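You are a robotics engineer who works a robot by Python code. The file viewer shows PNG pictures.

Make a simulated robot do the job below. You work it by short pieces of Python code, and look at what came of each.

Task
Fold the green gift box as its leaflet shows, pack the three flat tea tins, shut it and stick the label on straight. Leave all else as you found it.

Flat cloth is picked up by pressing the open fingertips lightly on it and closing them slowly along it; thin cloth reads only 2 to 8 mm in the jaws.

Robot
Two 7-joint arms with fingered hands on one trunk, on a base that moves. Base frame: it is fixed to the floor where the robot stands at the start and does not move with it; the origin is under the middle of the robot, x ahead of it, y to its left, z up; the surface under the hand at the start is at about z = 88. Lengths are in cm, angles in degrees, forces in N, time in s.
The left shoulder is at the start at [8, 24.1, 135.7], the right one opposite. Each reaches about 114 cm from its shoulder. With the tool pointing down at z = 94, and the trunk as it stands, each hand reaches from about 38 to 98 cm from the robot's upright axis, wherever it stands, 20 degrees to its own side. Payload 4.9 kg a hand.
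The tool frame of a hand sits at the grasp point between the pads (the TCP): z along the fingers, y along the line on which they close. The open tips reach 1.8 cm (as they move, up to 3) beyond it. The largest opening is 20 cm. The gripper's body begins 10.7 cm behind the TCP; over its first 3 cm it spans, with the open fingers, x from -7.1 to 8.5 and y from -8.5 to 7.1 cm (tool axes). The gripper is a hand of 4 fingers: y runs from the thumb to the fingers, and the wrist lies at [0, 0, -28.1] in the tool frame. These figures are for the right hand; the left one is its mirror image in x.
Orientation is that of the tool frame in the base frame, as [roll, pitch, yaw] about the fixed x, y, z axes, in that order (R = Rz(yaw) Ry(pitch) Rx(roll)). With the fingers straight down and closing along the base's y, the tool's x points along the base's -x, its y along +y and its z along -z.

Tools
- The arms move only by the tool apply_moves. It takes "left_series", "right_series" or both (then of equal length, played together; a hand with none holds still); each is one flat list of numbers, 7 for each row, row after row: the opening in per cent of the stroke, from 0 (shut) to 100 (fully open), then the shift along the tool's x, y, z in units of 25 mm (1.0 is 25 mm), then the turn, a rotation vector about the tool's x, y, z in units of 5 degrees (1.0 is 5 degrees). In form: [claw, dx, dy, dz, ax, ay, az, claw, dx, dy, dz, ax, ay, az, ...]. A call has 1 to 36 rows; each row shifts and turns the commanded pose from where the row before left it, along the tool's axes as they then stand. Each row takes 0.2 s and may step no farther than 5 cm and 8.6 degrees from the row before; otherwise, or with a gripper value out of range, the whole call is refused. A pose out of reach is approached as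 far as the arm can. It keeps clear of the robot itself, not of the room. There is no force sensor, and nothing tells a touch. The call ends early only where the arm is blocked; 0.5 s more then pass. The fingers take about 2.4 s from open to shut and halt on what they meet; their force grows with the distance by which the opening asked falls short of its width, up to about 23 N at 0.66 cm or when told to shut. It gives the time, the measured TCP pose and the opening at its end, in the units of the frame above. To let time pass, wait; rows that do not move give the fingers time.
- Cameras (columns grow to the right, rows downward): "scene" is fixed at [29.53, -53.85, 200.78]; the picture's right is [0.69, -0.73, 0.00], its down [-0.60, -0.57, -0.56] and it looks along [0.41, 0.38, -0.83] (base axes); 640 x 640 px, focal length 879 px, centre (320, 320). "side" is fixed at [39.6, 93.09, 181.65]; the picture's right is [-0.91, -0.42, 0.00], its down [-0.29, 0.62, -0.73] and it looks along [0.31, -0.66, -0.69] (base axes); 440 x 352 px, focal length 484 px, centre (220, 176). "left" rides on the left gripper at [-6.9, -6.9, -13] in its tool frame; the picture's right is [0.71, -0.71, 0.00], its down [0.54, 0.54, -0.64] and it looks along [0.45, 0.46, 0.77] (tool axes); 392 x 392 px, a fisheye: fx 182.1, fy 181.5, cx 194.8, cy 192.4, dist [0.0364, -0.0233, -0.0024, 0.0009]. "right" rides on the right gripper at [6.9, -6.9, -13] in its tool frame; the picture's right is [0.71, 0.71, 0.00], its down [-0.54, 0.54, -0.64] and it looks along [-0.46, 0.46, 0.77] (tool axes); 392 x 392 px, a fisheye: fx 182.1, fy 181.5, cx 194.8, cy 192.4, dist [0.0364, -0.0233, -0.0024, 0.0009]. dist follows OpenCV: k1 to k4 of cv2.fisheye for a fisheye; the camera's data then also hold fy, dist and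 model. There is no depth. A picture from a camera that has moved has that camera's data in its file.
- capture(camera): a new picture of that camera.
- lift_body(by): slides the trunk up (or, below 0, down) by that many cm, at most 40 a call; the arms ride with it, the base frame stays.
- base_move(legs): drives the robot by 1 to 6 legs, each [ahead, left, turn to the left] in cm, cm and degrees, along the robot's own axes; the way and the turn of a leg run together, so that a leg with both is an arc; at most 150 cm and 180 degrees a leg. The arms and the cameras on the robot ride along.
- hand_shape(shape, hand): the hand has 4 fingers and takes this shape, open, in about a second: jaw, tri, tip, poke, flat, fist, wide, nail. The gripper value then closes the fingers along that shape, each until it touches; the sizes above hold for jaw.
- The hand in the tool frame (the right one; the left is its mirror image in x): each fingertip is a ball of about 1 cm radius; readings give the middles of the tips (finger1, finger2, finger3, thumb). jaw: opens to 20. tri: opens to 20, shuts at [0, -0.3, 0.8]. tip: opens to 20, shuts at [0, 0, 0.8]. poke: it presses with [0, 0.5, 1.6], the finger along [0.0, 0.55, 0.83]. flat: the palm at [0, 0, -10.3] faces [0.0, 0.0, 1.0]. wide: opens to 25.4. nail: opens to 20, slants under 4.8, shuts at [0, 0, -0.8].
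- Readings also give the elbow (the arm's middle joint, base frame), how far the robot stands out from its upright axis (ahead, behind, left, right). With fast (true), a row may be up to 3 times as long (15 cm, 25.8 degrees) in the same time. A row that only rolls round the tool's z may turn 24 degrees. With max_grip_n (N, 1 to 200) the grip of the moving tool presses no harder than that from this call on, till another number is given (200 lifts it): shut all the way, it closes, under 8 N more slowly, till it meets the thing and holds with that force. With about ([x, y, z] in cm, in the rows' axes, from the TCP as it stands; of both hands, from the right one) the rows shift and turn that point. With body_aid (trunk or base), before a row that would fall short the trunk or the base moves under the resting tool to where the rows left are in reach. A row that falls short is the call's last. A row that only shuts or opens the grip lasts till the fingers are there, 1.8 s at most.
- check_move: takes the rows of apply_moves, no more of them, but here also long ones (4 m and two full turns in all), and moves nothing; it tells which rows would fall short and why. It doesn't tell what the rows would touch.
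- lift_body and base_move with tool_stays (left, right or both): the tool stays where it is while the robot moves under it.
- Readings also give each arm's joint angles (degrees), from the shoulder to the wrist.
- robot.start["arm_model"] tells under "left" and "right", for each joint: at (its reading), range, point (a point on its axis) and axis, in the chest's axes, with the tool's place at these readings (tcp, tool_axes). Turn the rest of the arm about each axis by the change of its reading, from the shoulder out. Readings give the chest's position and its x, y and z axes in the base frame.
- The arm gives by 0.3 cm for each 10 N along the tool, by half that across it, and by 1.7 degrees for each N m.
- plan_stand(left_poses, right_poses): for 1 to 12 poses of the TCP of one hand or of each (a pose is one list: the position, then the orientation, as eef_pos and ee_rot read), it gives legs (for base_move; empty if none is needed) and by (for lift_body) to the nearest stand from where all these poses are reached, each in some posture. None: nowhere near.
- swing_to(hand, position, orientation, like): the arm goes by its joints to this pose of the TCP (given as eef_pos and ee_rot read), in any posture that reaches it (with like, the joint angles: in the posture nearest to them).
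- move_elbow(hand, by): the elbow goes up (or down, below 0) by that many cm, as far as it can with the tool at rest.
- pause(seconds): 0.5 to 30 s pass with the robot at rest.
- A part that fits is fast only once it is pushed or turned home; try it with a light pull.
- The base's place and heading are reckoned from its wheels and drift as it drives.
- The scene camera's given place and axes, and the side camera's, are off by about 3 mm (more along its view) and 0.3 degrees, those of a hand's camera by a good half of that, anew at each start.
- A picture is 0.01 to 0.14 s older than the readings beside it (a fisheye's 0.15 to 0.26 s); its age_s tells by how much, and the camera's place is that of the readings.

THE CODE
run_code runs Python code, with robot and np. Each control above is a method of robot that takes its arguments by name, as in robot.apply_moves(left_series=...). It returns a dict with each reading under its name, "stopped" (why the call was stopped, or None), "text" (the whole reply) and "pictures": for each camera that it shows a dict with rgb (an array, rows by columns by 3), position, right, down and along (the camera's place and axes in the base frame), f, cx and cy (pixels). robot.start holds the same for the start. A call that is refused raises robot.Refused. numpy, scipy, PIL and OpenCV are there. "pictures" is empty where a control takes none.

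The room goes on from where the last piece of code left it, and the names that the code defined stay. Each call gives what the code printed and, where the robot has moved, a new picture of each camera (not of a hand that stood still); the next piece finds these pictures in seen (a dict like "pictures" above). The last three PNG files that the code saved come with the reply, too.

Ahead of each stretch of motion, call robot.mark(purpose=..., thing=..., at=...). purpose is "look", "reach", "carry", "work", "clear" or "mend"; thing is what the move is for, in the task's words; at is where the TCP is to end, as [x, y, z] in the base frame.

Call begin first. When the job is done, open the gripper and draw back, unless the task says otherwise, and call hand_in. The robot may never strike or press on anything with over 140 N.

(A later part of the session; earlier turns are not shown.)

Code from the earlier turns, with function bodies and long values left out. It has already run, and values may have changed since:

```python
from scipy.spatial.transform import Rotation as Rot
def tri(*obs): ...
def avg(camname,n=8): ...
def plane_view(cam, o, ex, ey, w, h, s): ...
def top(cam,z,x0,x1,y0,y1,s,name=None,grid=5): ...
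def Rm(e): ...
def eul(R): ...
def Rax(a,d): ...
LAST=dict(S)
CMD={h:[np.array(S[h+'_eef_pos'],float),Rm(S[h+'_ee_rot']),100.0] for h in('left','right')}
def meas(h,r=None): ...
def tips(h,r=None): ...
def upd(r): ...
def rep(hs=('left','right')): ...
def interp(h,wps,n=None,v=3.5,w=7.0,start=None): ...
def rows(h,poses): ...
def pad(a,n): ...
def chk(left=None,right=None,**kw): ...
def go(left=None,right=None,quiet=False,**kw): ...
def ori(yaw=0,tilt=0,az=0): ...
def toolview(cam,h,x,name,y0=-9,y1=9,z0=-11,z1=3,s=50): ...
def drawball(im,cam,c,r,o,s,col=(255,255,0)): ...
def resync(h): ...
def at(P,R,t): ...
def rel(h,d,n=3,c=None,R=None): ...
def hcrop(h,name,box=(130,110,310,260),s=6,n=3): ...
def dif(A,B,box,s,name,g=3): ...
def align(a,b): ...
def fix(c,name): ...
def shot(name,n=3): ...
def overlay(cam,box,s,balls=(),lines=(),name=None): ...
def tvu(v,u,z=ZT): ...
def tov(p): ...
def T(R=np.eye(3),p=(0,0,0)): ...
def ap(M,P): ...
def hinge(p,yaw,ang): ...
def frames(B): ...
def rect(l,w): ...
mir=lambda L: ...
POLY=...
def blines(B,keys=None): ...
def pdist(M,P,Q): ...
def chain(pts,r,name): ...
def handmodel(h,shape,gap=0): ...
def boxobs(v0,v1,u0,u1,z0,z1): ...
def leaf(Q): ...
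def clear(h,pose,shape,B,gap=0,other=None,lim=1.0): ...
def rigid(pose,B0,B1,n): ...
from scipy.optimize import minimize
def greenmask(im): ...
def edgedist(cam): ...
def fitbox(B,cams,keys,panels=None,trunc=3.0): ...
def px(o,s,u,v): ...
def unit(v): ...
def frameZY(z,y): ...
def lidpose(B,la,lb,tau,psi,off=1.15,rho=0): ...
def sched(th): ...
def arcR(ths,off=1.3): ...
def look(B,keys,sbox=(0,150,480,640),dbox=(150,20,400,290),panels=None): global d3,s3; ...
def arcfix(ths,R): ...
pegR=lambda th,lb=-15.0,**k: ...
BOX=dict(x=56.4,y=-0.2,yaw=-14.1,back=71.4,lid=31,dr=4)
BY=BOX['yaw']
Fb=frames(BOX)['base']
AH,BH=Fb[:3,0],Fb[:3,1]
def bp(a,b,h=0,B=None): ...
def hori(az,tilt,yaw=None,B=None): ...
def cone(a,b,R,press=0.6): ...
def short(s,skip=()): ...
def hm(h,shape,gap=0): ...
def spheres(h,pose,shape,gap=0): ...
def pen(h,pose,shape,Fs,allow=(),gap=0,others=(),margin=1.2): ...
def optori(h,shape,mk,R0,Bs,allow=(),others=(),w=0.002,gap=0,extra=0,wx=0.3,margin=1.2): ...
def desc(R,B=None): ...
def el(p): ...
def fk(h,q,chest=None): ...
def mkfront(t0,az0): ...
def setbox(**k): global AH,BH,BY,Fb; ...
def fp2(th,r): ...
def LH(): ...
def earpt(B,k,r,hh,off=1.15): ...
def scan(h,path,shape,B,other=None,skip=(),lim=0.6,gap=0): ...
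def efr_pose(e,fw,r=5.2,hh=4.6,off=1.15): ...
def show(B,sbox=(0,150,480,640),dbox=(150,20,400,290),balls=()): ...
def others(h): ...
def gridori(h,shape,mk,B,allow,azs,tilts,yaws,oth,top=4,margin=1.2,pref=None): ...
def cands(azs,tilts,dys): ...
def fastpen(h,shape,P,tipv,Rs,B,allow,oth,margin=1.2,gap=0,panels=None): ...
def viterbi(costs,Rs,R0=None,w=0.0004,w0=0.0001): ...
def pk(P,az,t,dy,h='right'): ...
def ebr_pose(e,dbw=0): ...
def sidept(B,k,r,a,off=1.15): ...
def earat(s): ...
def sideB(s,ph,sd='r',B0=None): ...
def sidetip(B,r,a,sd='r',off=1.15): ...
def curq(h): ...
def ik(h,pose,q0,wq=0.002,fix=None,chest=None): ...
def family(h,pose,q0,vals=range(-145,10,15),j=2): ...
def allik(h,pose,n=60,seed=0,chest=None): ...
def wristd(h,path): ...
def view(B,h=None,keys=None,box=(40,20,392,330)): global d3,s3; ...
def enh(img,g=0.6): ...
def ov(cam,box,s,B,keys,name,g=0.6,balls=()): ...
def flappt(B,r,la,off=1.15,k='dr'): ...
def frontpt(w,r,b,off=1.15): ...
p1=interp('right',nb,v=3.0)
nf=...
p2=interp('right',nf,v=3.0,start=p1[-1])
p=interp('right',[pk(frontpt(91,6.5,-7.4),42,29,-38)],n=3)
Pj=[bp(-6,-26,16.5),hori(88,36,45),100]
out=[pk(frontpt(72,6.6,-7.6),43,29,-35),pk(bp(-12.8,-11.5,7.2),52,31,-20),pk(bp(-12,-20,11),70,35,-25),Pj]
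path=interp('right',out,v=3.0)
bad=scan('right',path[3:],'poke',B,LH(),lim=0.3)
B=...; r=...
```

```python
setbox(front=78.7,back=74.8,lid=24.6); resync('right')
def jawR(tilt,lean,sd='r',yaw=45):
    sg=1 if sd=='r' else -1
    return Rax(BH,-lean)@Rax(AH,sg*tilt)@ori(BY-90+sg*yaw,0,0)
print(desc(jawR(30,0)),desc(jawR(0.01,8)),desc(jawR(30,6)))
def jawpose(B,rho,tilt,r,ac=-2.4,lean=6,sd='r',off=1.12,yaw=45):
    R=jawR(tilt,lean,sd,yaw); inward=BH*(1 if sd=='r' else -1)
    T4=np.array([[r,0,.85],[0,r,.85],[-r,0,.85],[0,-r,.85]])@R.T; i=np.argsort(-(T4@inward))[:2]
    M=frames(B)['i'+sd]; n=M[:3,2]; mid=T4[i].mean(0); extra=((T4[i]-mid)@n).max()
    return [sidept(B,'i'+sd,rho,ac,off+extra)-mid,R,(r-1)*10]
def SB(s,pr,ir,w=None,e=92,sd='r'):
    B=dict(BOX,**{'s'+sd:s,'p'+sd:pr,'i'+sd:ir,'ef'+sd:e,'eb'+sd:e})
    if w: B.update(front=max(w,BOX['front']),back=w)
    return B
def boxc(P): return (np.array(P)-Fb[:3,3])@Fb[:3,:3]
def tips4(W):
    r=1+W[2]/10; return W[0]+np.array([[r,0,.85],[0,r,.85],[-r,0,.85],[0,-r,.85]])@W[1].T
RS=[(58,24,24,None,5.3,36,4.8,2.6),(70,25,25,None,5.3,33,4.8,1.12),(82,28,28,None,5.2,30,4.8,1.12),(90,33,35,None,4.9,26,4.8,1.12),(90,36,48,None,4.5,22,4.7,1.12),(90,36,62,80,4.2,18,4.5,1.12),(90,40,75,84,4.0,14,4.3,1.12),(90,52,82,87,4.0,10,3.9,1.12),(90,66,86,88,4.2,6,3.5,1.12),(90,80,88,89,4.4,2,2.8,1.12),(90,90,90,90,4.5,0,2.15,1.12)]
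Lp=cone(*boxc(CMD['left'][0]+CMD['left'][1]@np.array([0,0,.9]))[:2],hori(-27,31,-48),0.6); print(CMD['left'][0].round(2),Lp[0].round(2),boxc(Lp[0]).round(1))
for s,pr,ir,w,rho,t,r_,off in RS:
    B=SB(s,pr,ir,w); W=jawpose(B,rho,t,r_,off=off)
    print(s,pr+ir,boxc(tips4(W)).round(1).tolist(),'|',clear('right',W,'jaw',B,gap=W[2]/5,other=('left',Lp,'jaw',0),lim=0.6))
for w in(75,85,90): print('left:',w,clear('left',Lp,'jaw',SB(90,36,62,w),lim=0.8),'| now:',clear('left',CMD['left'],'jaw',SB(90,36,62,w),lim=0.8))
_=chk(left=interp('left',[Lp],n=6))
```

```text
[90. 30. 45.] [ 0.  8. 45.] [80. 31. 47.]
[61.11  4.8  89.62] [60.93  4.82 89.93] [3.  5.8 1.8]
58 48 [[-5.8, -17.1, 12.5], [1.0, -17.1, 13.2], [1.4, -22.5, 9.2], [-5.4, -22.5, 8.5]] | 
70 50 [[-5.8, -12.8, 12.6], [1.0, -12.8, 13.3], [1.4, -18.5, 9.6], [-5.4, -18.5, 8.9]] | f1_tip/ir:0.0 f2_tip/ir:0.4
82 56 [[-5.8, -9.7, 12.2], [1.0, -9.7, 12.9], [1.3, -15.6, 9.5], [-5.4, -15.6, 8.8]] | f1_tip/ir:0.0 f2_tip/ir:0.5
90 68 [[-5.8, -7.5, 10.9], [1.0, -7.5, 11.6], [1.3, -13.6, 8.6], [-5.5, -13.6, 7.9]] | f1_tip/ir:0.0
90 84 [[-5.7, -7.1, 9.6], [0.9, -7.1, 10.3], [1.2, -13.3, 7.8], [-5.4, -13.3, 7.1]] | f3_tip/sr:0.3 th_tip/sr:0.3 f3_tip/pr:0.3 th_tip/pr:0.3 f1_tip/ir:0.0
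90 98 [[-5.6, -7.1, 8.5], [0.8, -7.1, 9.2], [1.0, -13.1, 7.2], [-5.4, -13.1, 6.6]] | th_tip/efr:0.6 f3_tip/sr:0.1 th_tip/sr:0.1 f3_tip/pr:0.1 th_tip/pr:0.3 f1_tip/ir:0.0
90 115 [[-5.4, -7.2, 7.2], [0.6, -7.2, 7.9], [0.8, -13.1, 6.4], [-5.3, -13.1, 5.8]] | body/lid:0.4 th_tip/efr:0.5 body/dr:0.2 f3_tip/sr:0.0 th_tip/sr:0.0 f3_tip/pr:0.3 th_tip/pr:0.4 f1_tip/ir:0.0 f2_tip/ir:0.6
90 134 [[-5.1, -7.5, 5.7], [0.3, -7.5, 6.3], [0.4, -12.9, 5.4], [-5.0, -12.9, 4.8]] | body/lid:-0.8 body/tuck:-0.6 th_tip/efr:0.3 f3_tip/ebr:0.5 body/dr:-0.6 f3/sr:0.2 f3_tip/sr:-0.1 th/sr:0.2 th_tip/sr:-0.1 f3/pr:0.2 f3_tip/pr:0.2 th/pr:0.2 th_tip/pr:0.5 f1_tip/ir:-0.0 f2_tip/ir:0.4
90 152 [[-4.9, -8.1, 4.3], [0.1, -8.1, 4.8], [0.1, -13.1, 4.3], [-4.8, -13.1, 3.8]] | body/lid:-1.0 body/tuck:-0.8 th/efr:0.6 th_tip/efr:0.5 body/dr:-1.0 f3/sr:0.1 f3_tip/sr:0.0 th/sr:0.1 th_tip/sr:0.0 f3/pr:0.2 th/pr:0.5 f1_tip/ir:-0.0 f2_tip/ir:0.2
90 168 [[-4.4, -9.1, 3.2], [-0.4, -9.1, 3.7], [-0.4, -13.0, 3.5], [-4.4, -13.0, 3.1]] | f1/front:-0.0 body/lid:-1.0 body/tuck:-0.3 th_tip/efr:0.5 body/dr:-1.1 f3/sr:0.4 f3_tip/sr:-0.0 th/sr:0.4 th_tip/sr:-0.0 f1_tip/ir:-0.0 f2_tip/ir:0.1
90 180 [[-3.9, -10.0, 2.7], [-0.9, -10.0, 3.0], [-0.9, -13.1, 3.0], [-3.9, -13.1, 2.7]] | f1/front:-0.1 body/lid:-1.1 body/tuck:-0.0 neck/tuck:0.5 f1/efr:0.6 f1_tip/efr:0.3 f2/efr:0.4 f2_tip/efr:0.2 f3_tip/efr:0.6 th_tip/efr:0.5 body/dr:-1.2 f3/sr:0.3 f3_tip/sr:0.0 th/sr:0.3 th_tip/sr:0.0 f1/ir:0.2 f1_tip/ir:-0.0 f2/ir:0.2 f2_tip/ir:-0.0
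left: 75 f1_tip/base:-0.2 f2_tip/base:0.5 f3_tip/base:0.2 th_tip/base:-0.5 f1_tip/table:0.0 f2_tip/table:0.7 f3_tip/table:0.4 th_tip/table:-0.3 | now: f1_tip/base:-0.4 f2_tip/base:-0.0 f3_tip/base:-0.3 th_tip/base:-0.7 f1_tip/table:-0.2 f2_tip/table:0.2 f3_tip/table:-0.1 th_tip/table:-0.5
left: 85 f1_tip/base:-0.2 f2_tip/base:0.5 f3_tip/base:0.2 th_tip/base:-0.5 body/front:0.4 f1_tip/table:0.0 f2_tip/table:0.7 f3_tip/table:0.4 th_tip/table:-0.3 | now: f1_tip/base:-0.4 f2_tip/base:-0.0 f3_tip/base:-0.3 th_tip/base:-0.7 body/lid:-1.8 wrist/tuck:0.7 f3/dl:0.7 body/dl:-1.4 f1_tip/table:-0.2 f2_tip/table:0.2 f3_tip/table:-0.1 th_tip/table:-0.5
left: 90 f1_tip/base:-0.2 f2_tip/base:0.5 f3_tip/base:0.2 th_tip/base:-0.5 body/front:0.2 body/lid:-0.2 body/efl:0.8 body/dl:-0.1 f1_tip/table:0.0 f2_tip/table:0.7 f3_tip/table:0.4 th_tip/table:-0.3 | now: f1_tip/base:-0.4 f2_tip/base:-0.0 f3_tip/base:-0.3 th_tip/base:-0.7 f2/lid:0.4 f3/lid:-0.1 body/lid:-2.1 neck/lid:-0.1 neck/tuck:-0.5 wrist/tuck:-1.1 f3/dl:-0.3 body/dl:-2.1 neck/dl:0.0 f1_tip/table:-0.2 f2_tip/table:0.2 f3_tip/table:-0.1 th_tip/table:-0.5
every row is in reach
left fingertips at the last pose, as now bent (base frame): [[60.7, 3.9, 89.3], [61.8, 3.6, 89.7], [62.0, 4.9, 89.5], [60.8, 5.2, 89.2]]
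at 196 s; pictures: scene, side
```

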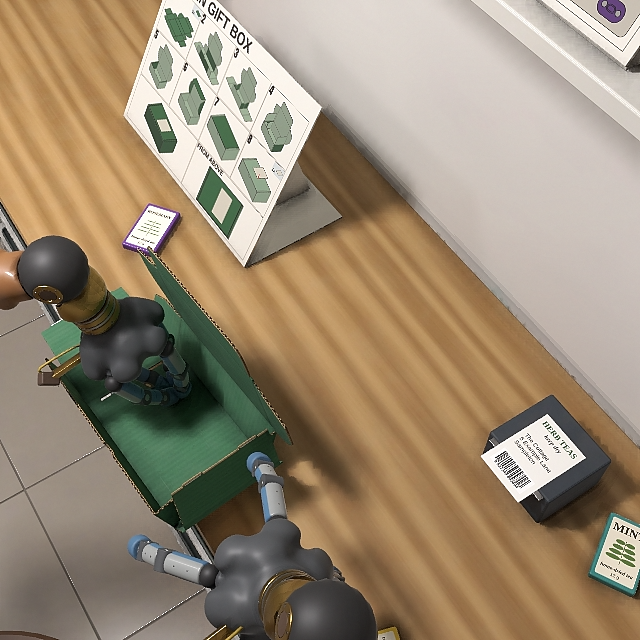

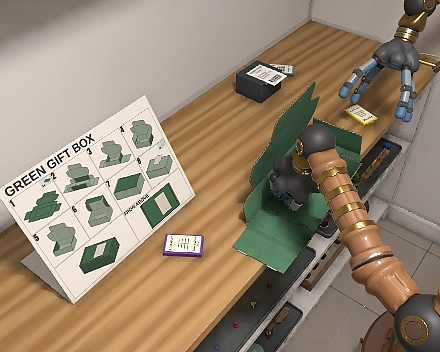

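```python
Lp=cone(*boxc(CMD['left'][0]+CMD['left'][1]@np.array([0,0,.9]))[:2],hori(-29,29,-49),0.75); Lp[0][:2]+=(CMD['left'][0]-cone(*boxc(CMD['left'][0]+CMD['left'][1]@np.array([0,0,.9]))[:2],CMD['left'][1],0.75)[0])[:2]
def JP(row,sd='r',ac=-2.0,lean=3,yaw=45):
    s,pr,ir,w,rho,t,r_,off=row; return jawpose(SB(s,pr,ir,w,sd=sd),rho,t,r_,ac=ac,lean=lean,off=off,sd=sd,yaw=yaw)
W=[JP(r_) for r_ in RS]
appr=interp('right',[W[0]],n=7)
for P in appr: P[2]=W[0][2]
pathR=appr+interp('right',W[1:5],v=1.3,start=appr[-1])
pathL=interp('left',[Lp],n=6)
for i,P in enumerate(appr): 
    s=clear('right',P,'jaw',BOX,gap=max(20-1.67*(i+1)+2,7.6),lim=0.5)
    if s: print(i,s)
r=chk(left=pathL,right=pathR); print(len(pathR))
if 'every row' in r['text']:
    robot.mark(purpose='work',thing='right inner side panel of the gift box',at=list(pathR[-1][0]))
    go(left=pathL,right=pathR)
    B=SB(90,36,48); s3=shot('scene'); d3=shot('side'); B=fitbox(B,[s3,d3],['back','lid'],['ebl','tuck','dl'],trunc=1.5); print(B)
    overlay(s3,(0,200,420,600),2.7,lines=blines(B),name='b.png')
    cl=avg('left',4); ov(cl,(0,0,260,300),4,B,['efr','ebr','front','sr','ir'],'a.png',0.5)
    cr=avg('right',4); ov(cr,(40,20,360,300),3.6,B,['efr','ebr','front','sr','ir'],'c.png',0.5)
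```

```text
every row is in reach
left fingertips at the last pose, as now bent (base frame): [[60.7, 3.9, 89.2], [61.8, 3.6, 89.5], [62.0, 4.9, 89.3], [60.8, 5.2, 89.0]]
right fingertips at the last pose, as now bent (base frame): [[46.7, -1.8, 99.3], [62.0, -4.2, 100.1], [60.2, -18.3, 94.3], [44.8, -16.0, 93.5]]
18
t 199.7 stopped None
left jaw p [60.79  4.92 90.4 ] err [-0.17  0.1   0.63] rerr [-0.12 -0.15  0.08] gap 0.02 q [66.7, 24.6, -99.0, 115.6, -156.4, 80.5, 164.3] elb [19.07, 38.84, 104.58]
   tips tool [[-0.99, 0.19, 0.86], [0.06, 1.17, 1.08], [0.89, 0.05, 1.06], [0.02, -0.75, 0.72]]
   tips base [[60.4, 3.96, 89.57], [61.77, 3.73, 90.0], [61.94, 5.06, 89.65], [60.75, 5.3, 89.43]]
right jaw p [ 53.09 -10.19  97.84] err [-0.4   0.31  0.44] rerr [0.71 0.63 0.38] gap 7.47 q [54.1, 81.7, -117.0, 124.1, 67.3, -50.4, 38.4] elb [36.87, -57.71, 137.15]
   tips tool [[4.95, 0.08, 0.86], [0.03, 4.69, 0.85], [-4.68, 0.05, 0.78], [0.05, -4.68, 0.83]]
   tips base [[50.2, -6.1, 98.28], [56.83, -7.3, 98.47], [56.07, -13.39, 96.0], [49.46, -12.38, 95.68]]
{'x': 57.06, 'y': -0.42, 'yaw': -8.85, 'back': 78.63, 'lid': 21.89, 'dr': 4, 'front': 78.7, 'efr': 92, 'ebr': 92, 'sr': 90, 'pr': 36, 'ir': 48}
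at 200 s; pictures: scene, right, left, side, b.png, a.png, c.png
```

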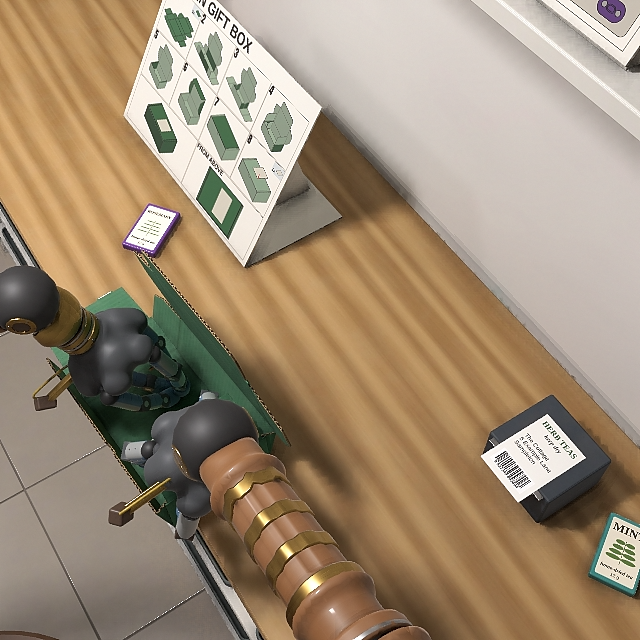

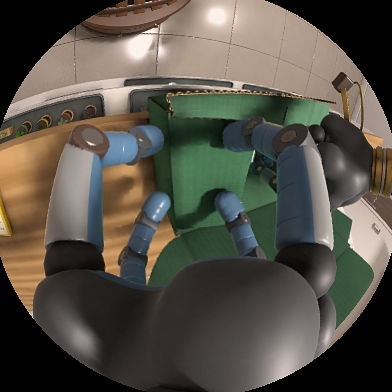

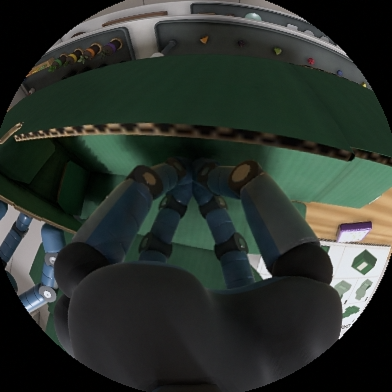

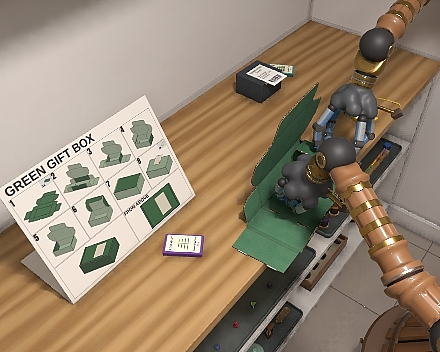

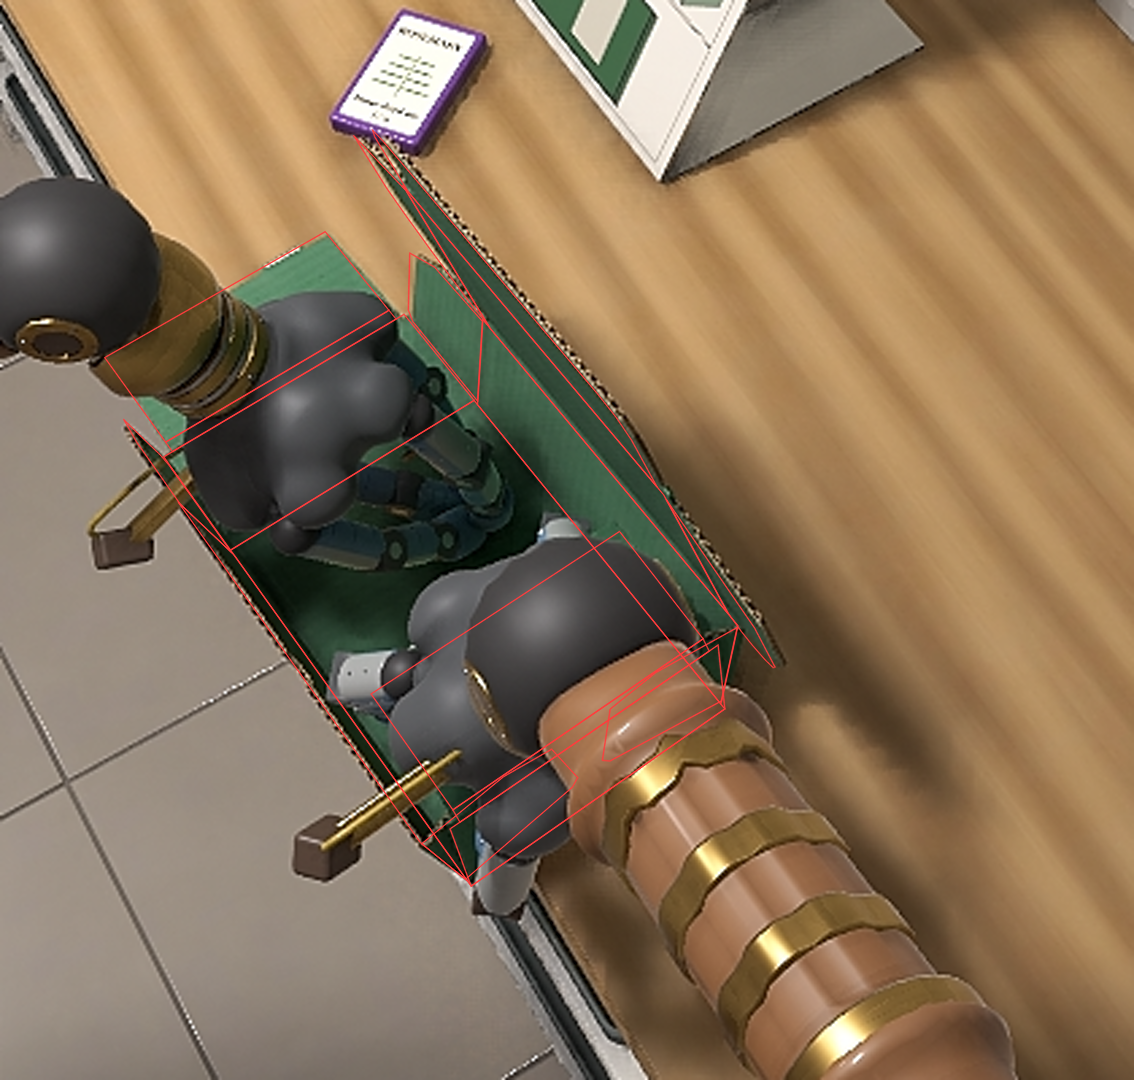

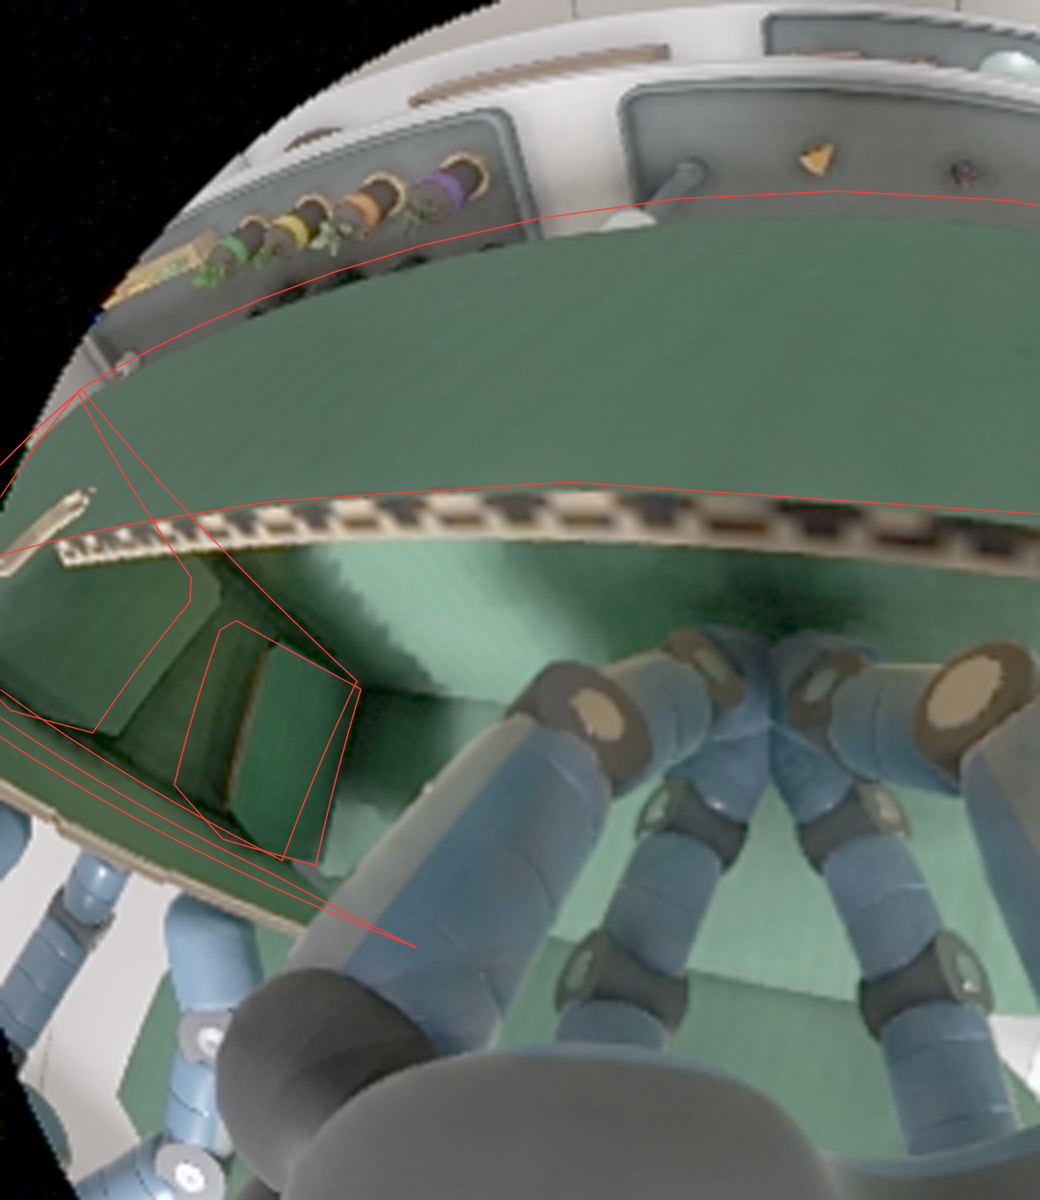

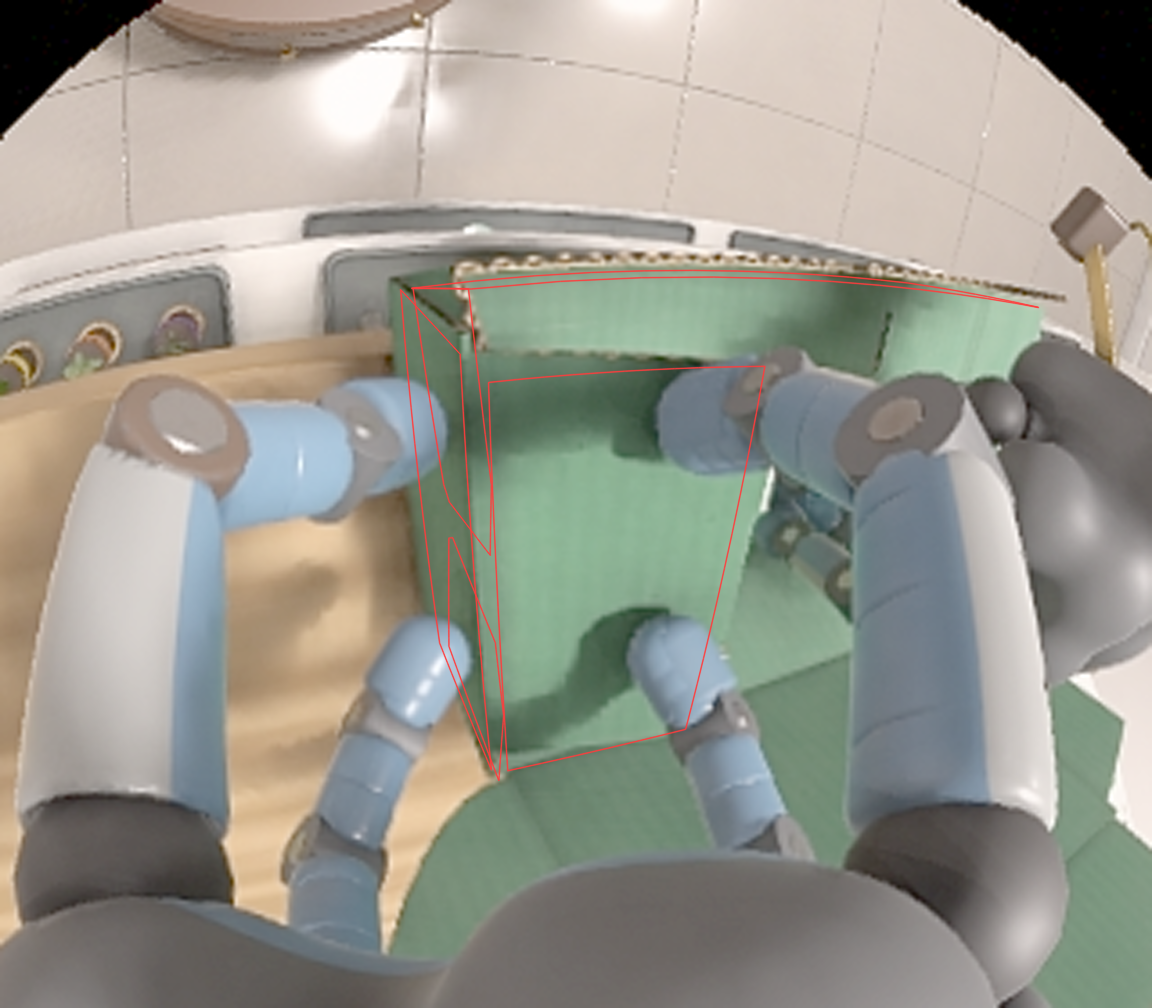

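```python
def status(B,pics=True,sd='r'):
    global s3,d3,cl,cr
    s3=shot('scene'); d3=shot('side')
    B=fitbox(B,[s3,d3],['back','lid'],['ebl','tuck','dl'],trunc=1.5); B=fitbox(B,[s3,d3],['front'],['front','efl'],trunc=1.0); print({k:B[k] for k in('front','back','lid')})
    if pics:
        overlay(s3,(0,200,420,600),2.2,lines=blines(B),name='b.png')
        cl=avg('left',3); ov(cl,(0,60,200,280),4,B,['efr','ebr','front','sr','ir'],'a.png',0.5)
        cr=avg('right',3); ov(cr,(40,40,340,300),3.4,B,None,'c.png',0.5)
    return B
def load(h='right'):
    p,R=meas(h); return (p-CMD[h][0]).round(2), np.round(np.degrees(Rot.from_matrix(R@CMD[h][1].T).as_rotvec()),2)
Wm=JP((90,36,55,80,4.3,20,4.6,1.12))
path=interp('right',[Wm],n=6)
robot.mark(purpose='work',thing='right inner side panel of the gift box',at=list(path[-1][0]))
go(right=path)
for i in range(3):
    upd(robot.pause(seconds=1.5)); print(load(), np.round(LAST['right_finger_gap'],2), np.round(boxc(tips('right')),2).tolist() if np.ndim(tips('right'))==2 else tips('right'))
B=status(dict(SB(91,36,55,81),lid=21,front=82,efr=102,ebr=110))
```

```text
t 201.4 stopped None
right jaw p [ 53.12 -10.19  97.46] err [-0.37  0.27  0.46] rerr [1.02 0.48 0.14] gap 7.27 q [52.9, 81.6, -117.0, 123.9, 66.4, -51.9, 40.2] elb [37.71, -57.03, 137.65]
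   tips tool [[4.73, 0.08, 0.82], [-0.04, 4.61, 0.79], [-4.55, -0.09, 0.8], [0.02, -4.57, 0.87]]
   tips base [[50.38, -6.26, 97.77], [56.85, -7.43, 98.01], [55.89, -13.43, 95.67], [49.59, -12.37, 95.37]]
(array([-0.34,  0.31,  0.47]), array([ 1.15,  0.32, -0.2 ])) 7.16 [[-5.59, -6.96, 9.63], [0.91, -6.93, 9.94], [0.86, -13.0, 7.58], [-5.53, -12.89, 7.26]]
(array([-0.26,  0.17,  0.3 ]), array([ 0.87,  0.35, -0.06])) 7.24 [[-5.43, -7.09, 9.55], [1.01, -7.05, 9.75], [0.96, -13.13, 7.43], [-5.43, -13.04, 7.1]]
(array([-0.25,  0.12,  0.31]), array([ 0.87,  0.35, -0.06])) 7.21 [[-5.4, -7.1, 9.44], [1.02, -7.09, 9.76], [0.98, -13.18, 7.44], [-5.41, -13.08, 7.11]]
{'front': 80.21, 'back': 79.43, 'lid': 22.07}
at 206 s; pictures: scene, right, side, b.png, a.png, c.png
```

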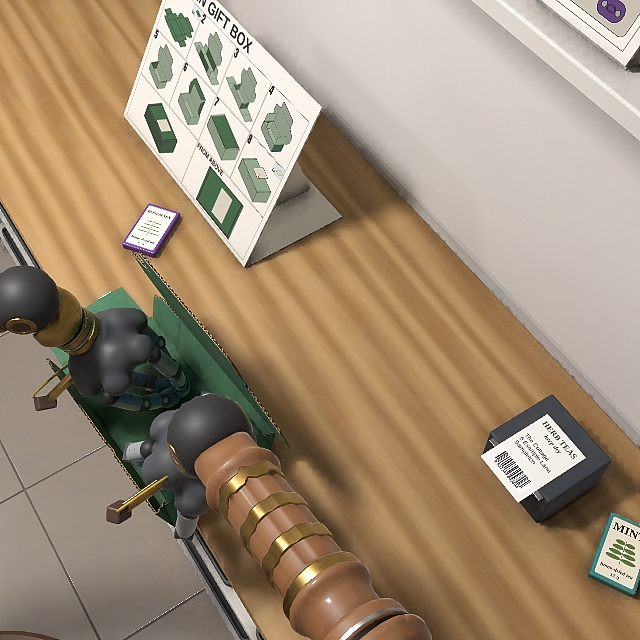

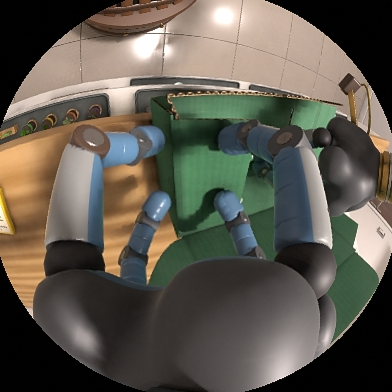

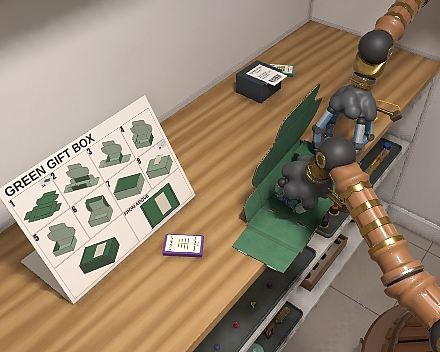

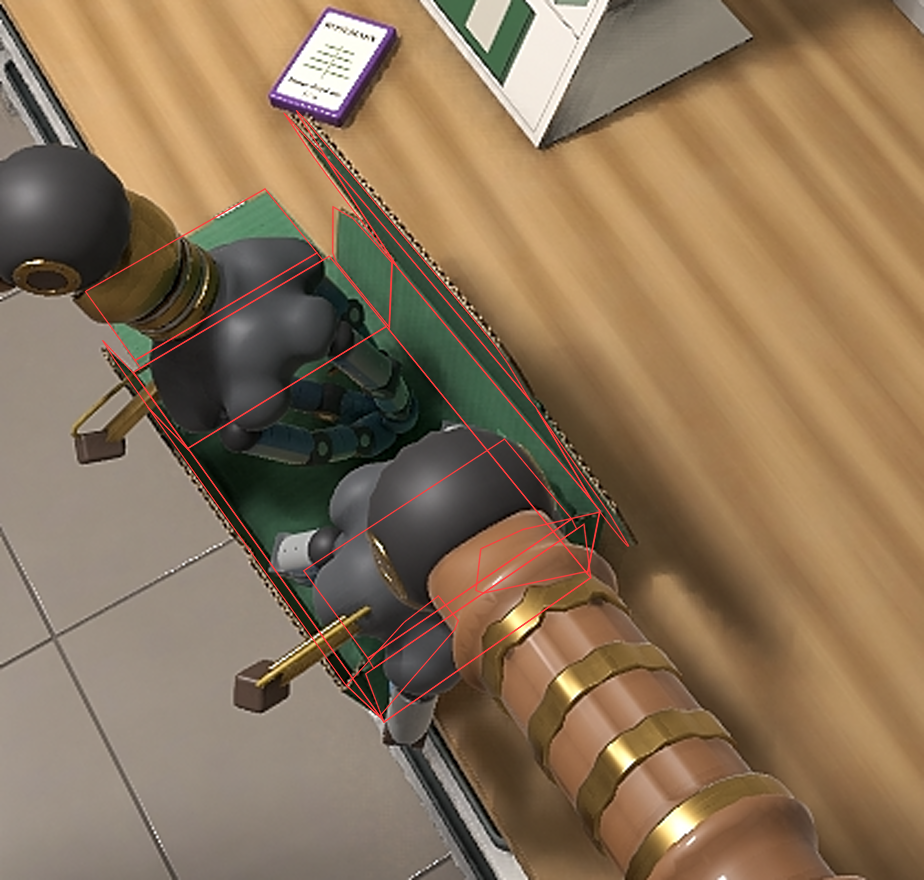

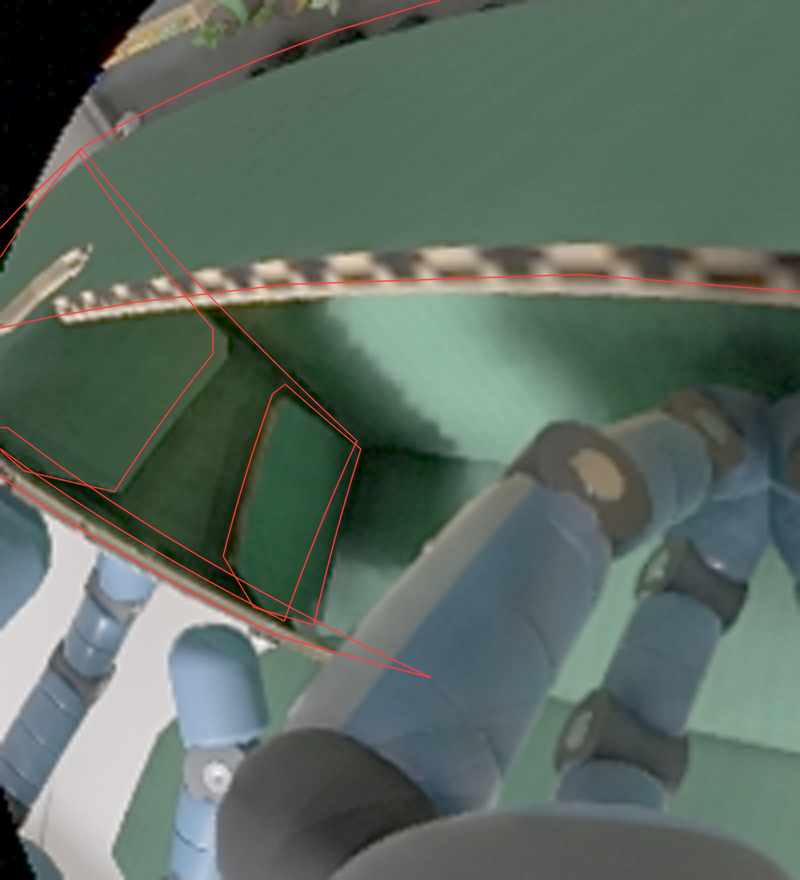

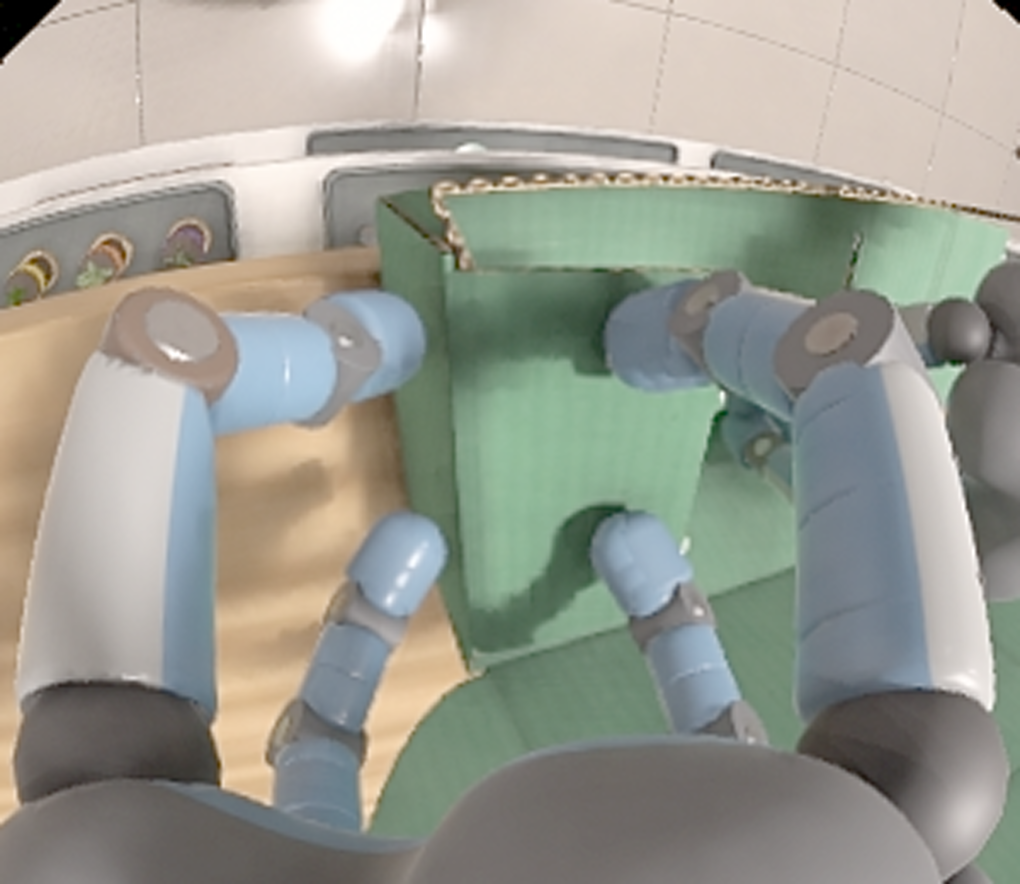

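```python
path=interp('right',[JP((90,36,62,80,4.2,18,4.5,1.12)),JP((90,38,70,82,4.1,16,4.4,1.12))],n=12)
go(right=path)
for i in range(3):
    print(load(), np.round(LAST['right_finger_gap'],2), np.round(boxc(tips('right')),2).tolist()); upd(robot.pause(seconds=1.5))
print(load(), np.round(boxc(tips('right')),2).tolist(), 'plan',boxc(tips4(CMD['right'])).round(2).tolist())
B=status(dict(SB(91,36,68,84),lid=21,front=84,efr=105,ebr=110))
```

```text
t 208.7 stopped None
right jaw p [ 53.06 -10.01  96.82] err [-0.43  0.34  0.83] rerr [1.74 1.07 0.41] gap 7.0 q [50.1, 82.0, -116.8, 122.8, 67.0, -55.0, 41.8] elb [39.07, -55.59, 137.58]
   tips tool [[4.25, 0.03, 0.73], [0.06, 4.33, 0.8], [-4.39, 0.02, 0.83], [0.03, -4.41, 0.87]]
   tips base [[50.56, -6.5, 96.95], [56.51, -7.29, 97.08], [55.79, -13.14, 95.19], [49.61, -12.21, 94.96]]
(array([-0.43,  0.34,  0.83]), array([1.74, 1.07, 0.41])) 7.0 [[-5.48, -7.0, 8.85], [0.52, -6.87, 8.98], [0.71, -12.77, 7.09], [-5.55, -12.8, 6.86]]
(array([-0.3 ,  0.13,  1.04]), array([1.82, 1.13, 0.31])) 6.95 [[-5.45, -7.06, 8.93], [0.68, -7.07, 9.19], [0.86, -12.96, 7.29], [-5.39, -12.98, 7.08]]
(array([-0.28,  0.1 ,  1.02]), array([1.74, 1.06, 0.31])) 6.94 [[-5.43, -7.09, 8.91], [0.71, -7.09, 9.17], [0.89, -12.99, 7.28], [-5.37, -13.01, 7.05]]
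(array([-0.26,  0.08,  1.02]), array([1.74, 1.06, 0.31])) [[-5.4, -7.11, 8.91], [0.73, -7.11, 9.17], [0.91, -13.0, 7.28], [-5.34, -13.03, 7.05]] plan [[-5.11, -7.13, 7.77], [1.11, -7.13, 8.1], [1.2, -13.11, 6.38], [-5.02, -13.11, 6.06]]
{'front': 80.34, 'back': 79.46, 'lid': 22.16}
at 213 s; pictures: scene, right, side, b.png, a.png, c.png
```

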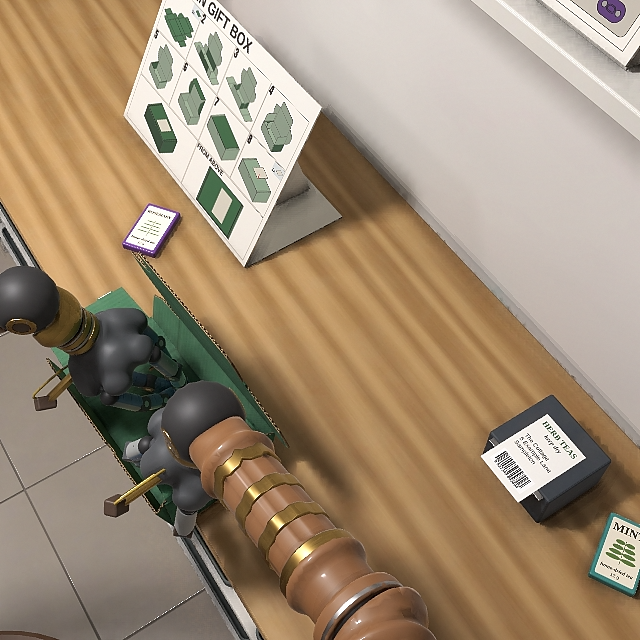

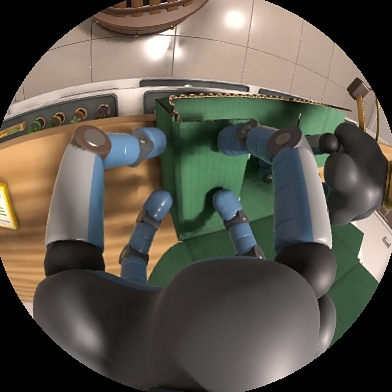

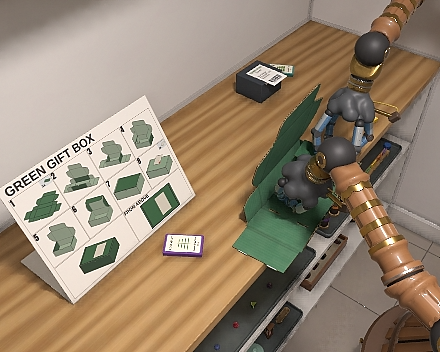

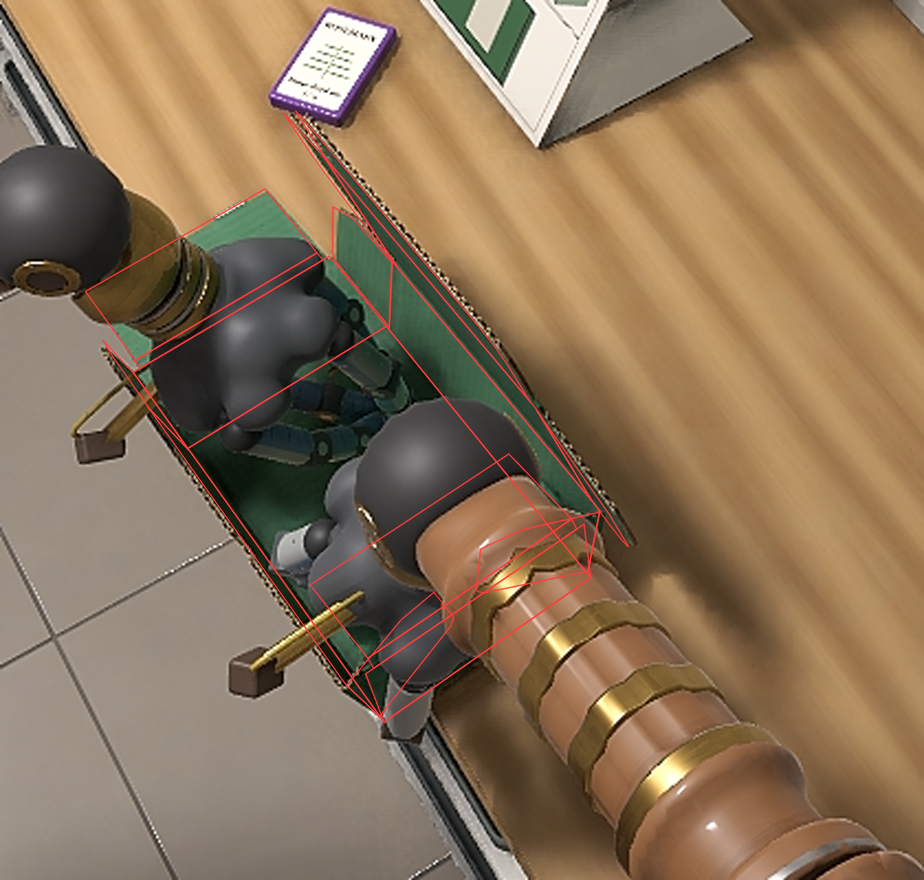

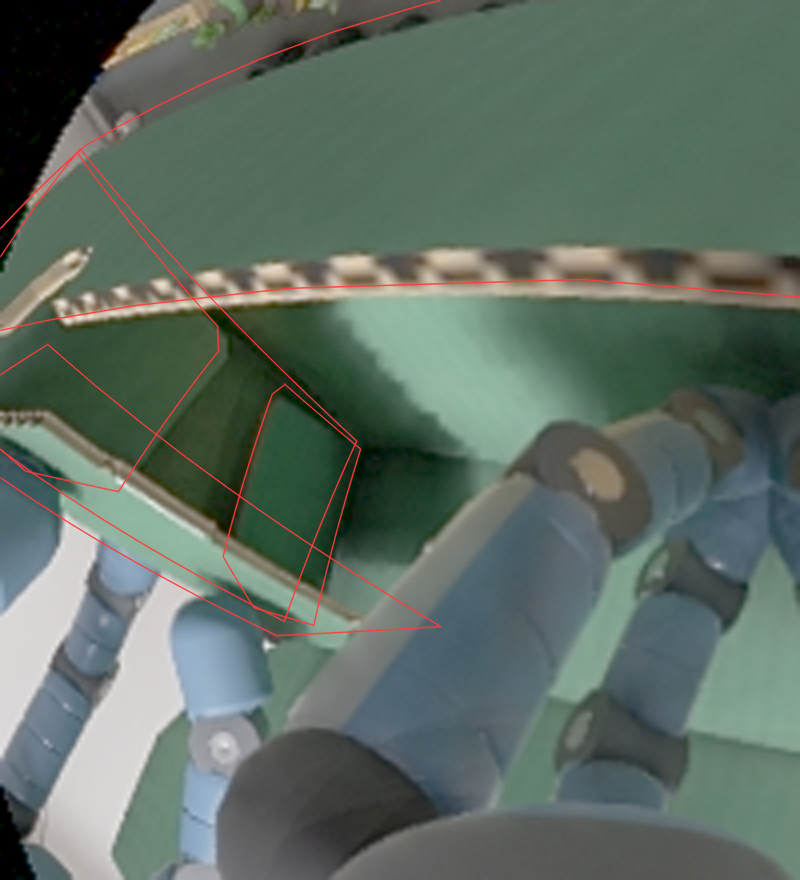

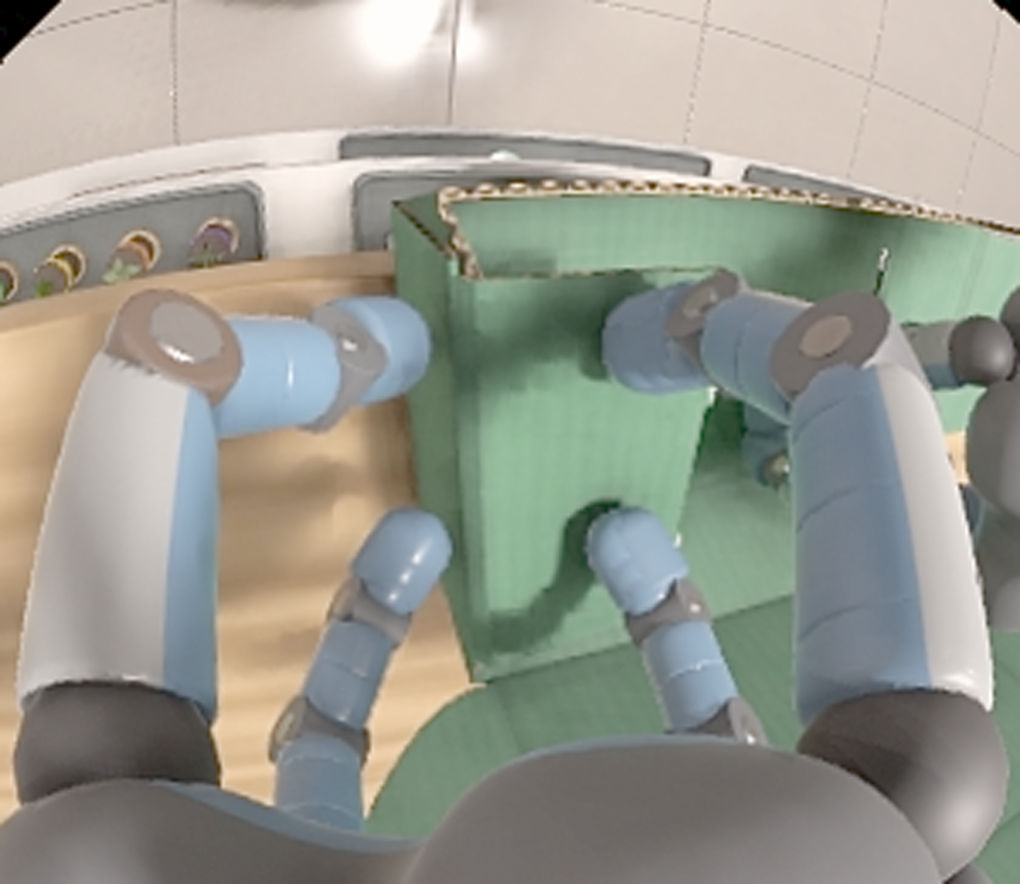

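```python
setbox(front=80.3,back=79.5,lid=22,sr=91,pr=25,ir=67,efr=106,ebr=110)
def hmj(h,r): 
    H,N=handmodel(h,'jaw',2*(r-1)); return H,np.array(N)
HJ={r:hmj('left',r) for r in (8.6,8.8,9.0,9.2,9.4,10.0,10.6,11)}
def dists(h,pose,H,N,B,panels):
    Q=pose[0]+H[:,:3]@pose[1].T; F=frames(B); return {k:pdist(F[k],POLY[k],Q)-H[:,3] for k in panels}
PAN=['base','front','back','lid','tuck','dl','efl','ebl','sl','il']
B1=dict(BOX,front=90.5,back=90.5,lid=18); B1b=dict(B1,lid=24); B0=dict(BOX)
def w2(x): 
    R=hori(x[3],x[4],x[5]); return [bp(*x[:3])-R@np.array([0,0,.85]),R,0]
def cost(x,r=9.0,verbose=False):
    P=w2(x); c=0; H,N=HJ[r]; tf=N=='f1_tip'; tb=N=='f3_tip'
    for B in(B1,B1b):
        D=dists('left',P,H,N,B,PAN)
        for k,d in D.items():
            m=np.full(len(d),1.0)
            if k in('front','efl'): m[tf]=-0.2; m[N=='f1']=0.1
            if k in('back','lid','dl','ebl'): m[tb]=-0.3; m[N=='f3']=0.1
            if k in('sl','il','base'): m[N=='th_tip']=0.5
            c+=np.sum(np.maximum(m-d,0)**2)
    D=dists('left',P,H,N,B1,PAN)
    T=boxc(P[0]+np.array([[-r,0,.85],[r,0,.85],[0,-r,.85]])@P[1].T)
    c+=30*D['front'][tf].min()**2+30*min(D['lid'][tb].min(),D['back'][tb].min())**2
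    c+=3*max(T[0,2]-6.3,0)**2+0.3*max(T[1,2]-8.5,0)**2+max(T[0,1]-10.8,0)**2+max(T[1,1]-10.3,0)**2
    Ta=boxc(P[0]+np.array([0,-10.6,.85])@P[1].T); c+=5*max(0.6-Ta[2],0)**2   # approach 0.8 higher
    if verbose: print(T.round(1).tolist(),Ta.round(1))
    return c
best=[]
for r_ in(8.8,9.2):
  for t0 in(42,52):
    s=minimize(cost,[0,10.5,8.5,-90,t0,-105],args=(r_,),method='Nelder-Mead',options=dict(initial_simplex=np.array([0,10.5,8.5,-90,t0,-105])+np.vstack([np.zeros(6),np.diag([.5,1,.7,6,5,6])]),maxfev=700,xatol=0.05,fatol=0.005))
    print(r_,s.x.round(1),round(s.fun,2)); cost(s.x,r_,True); best.append((s.fun,r_,s.x))
    print('   ',clear('left',w2(s.x),'jaw',B1b,gap=2*(r_-1),other=('right',CMD['right'],'jaw',7)))
```

```text
8.8 [ -0.5  11.2   8.1 -79.1  50.2 -99.5] 4.51
[[-8.9, 11.5, 5.6], [8.0, 10.8, 10.4], [1.6, 16.9, 1.7]] [ 2.  18.1  0.4]
    f1_tip/front:0.1 f3_tip/lid:0.4 f1/efl:0.3 f1_tip/efl:0.1 f3/dl:-0.0 f3_tip/dl:0.4 body/dl:0.4 th_tip/sl:0.5 th_tip/table:0.7
8.8 [ -0.5  11.2   8.1 -79.1  50.3 -99.6] 4.51
[[-8.9, 11.5, 5.6], [8.0, 10.8, 10.4], [1.6, 16.9, 1.7]] [ 2.  18.1  0.4]
    f1_tip/front:0.1 f3_tip/lid:0.4 f1/efl:0.3 f1_tip/efl:0.1 f3/dl:-0.0 f3_tip/dl:0.4 body/dl:0.4 th_tip/sl:0.5 th_tip/table:0.7
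9.2 [  -0.7   10.5    7.9  -78.6   54.7 -110.4] 10.9
[[-8.9, 11.7, 3.8], [7.5, 9.3, 11.7], [3.2, 15.9, 1.4]] [ 3.8 16.7  0.4]
    f1_tip/front:0.1 f3/lid:0.7 f3_tip/lid:0.6 f1/efl:0.3 f1_tip/efl:0.0 f3/dl:-0.9 f3_tip/dl:0.7 body/dl:0.9 th_tip/sl:0.3 th_tip/table:0.5
9.2 [  -0.7   10.6    8.2  -80.2   58.9 -112. ] 10.9
[[-8.9, 11.7, 4.0], [7.4, 9.5, 12.2], [3.3, 15.4, 1.4]] [ 4.  16.1  0.4]
    f1_tip/front:0.1 f3/lid:0.8 f3_tip/lid:0.6 f1/efl:0.3 f1_tip/efl:0.0 f3/dl:-0.7 f3_tip/dl:0.8 th_tip/sl:0.3 th_tip/table:0.5
at 213 s; pictures: none, as the robot has not moved
```

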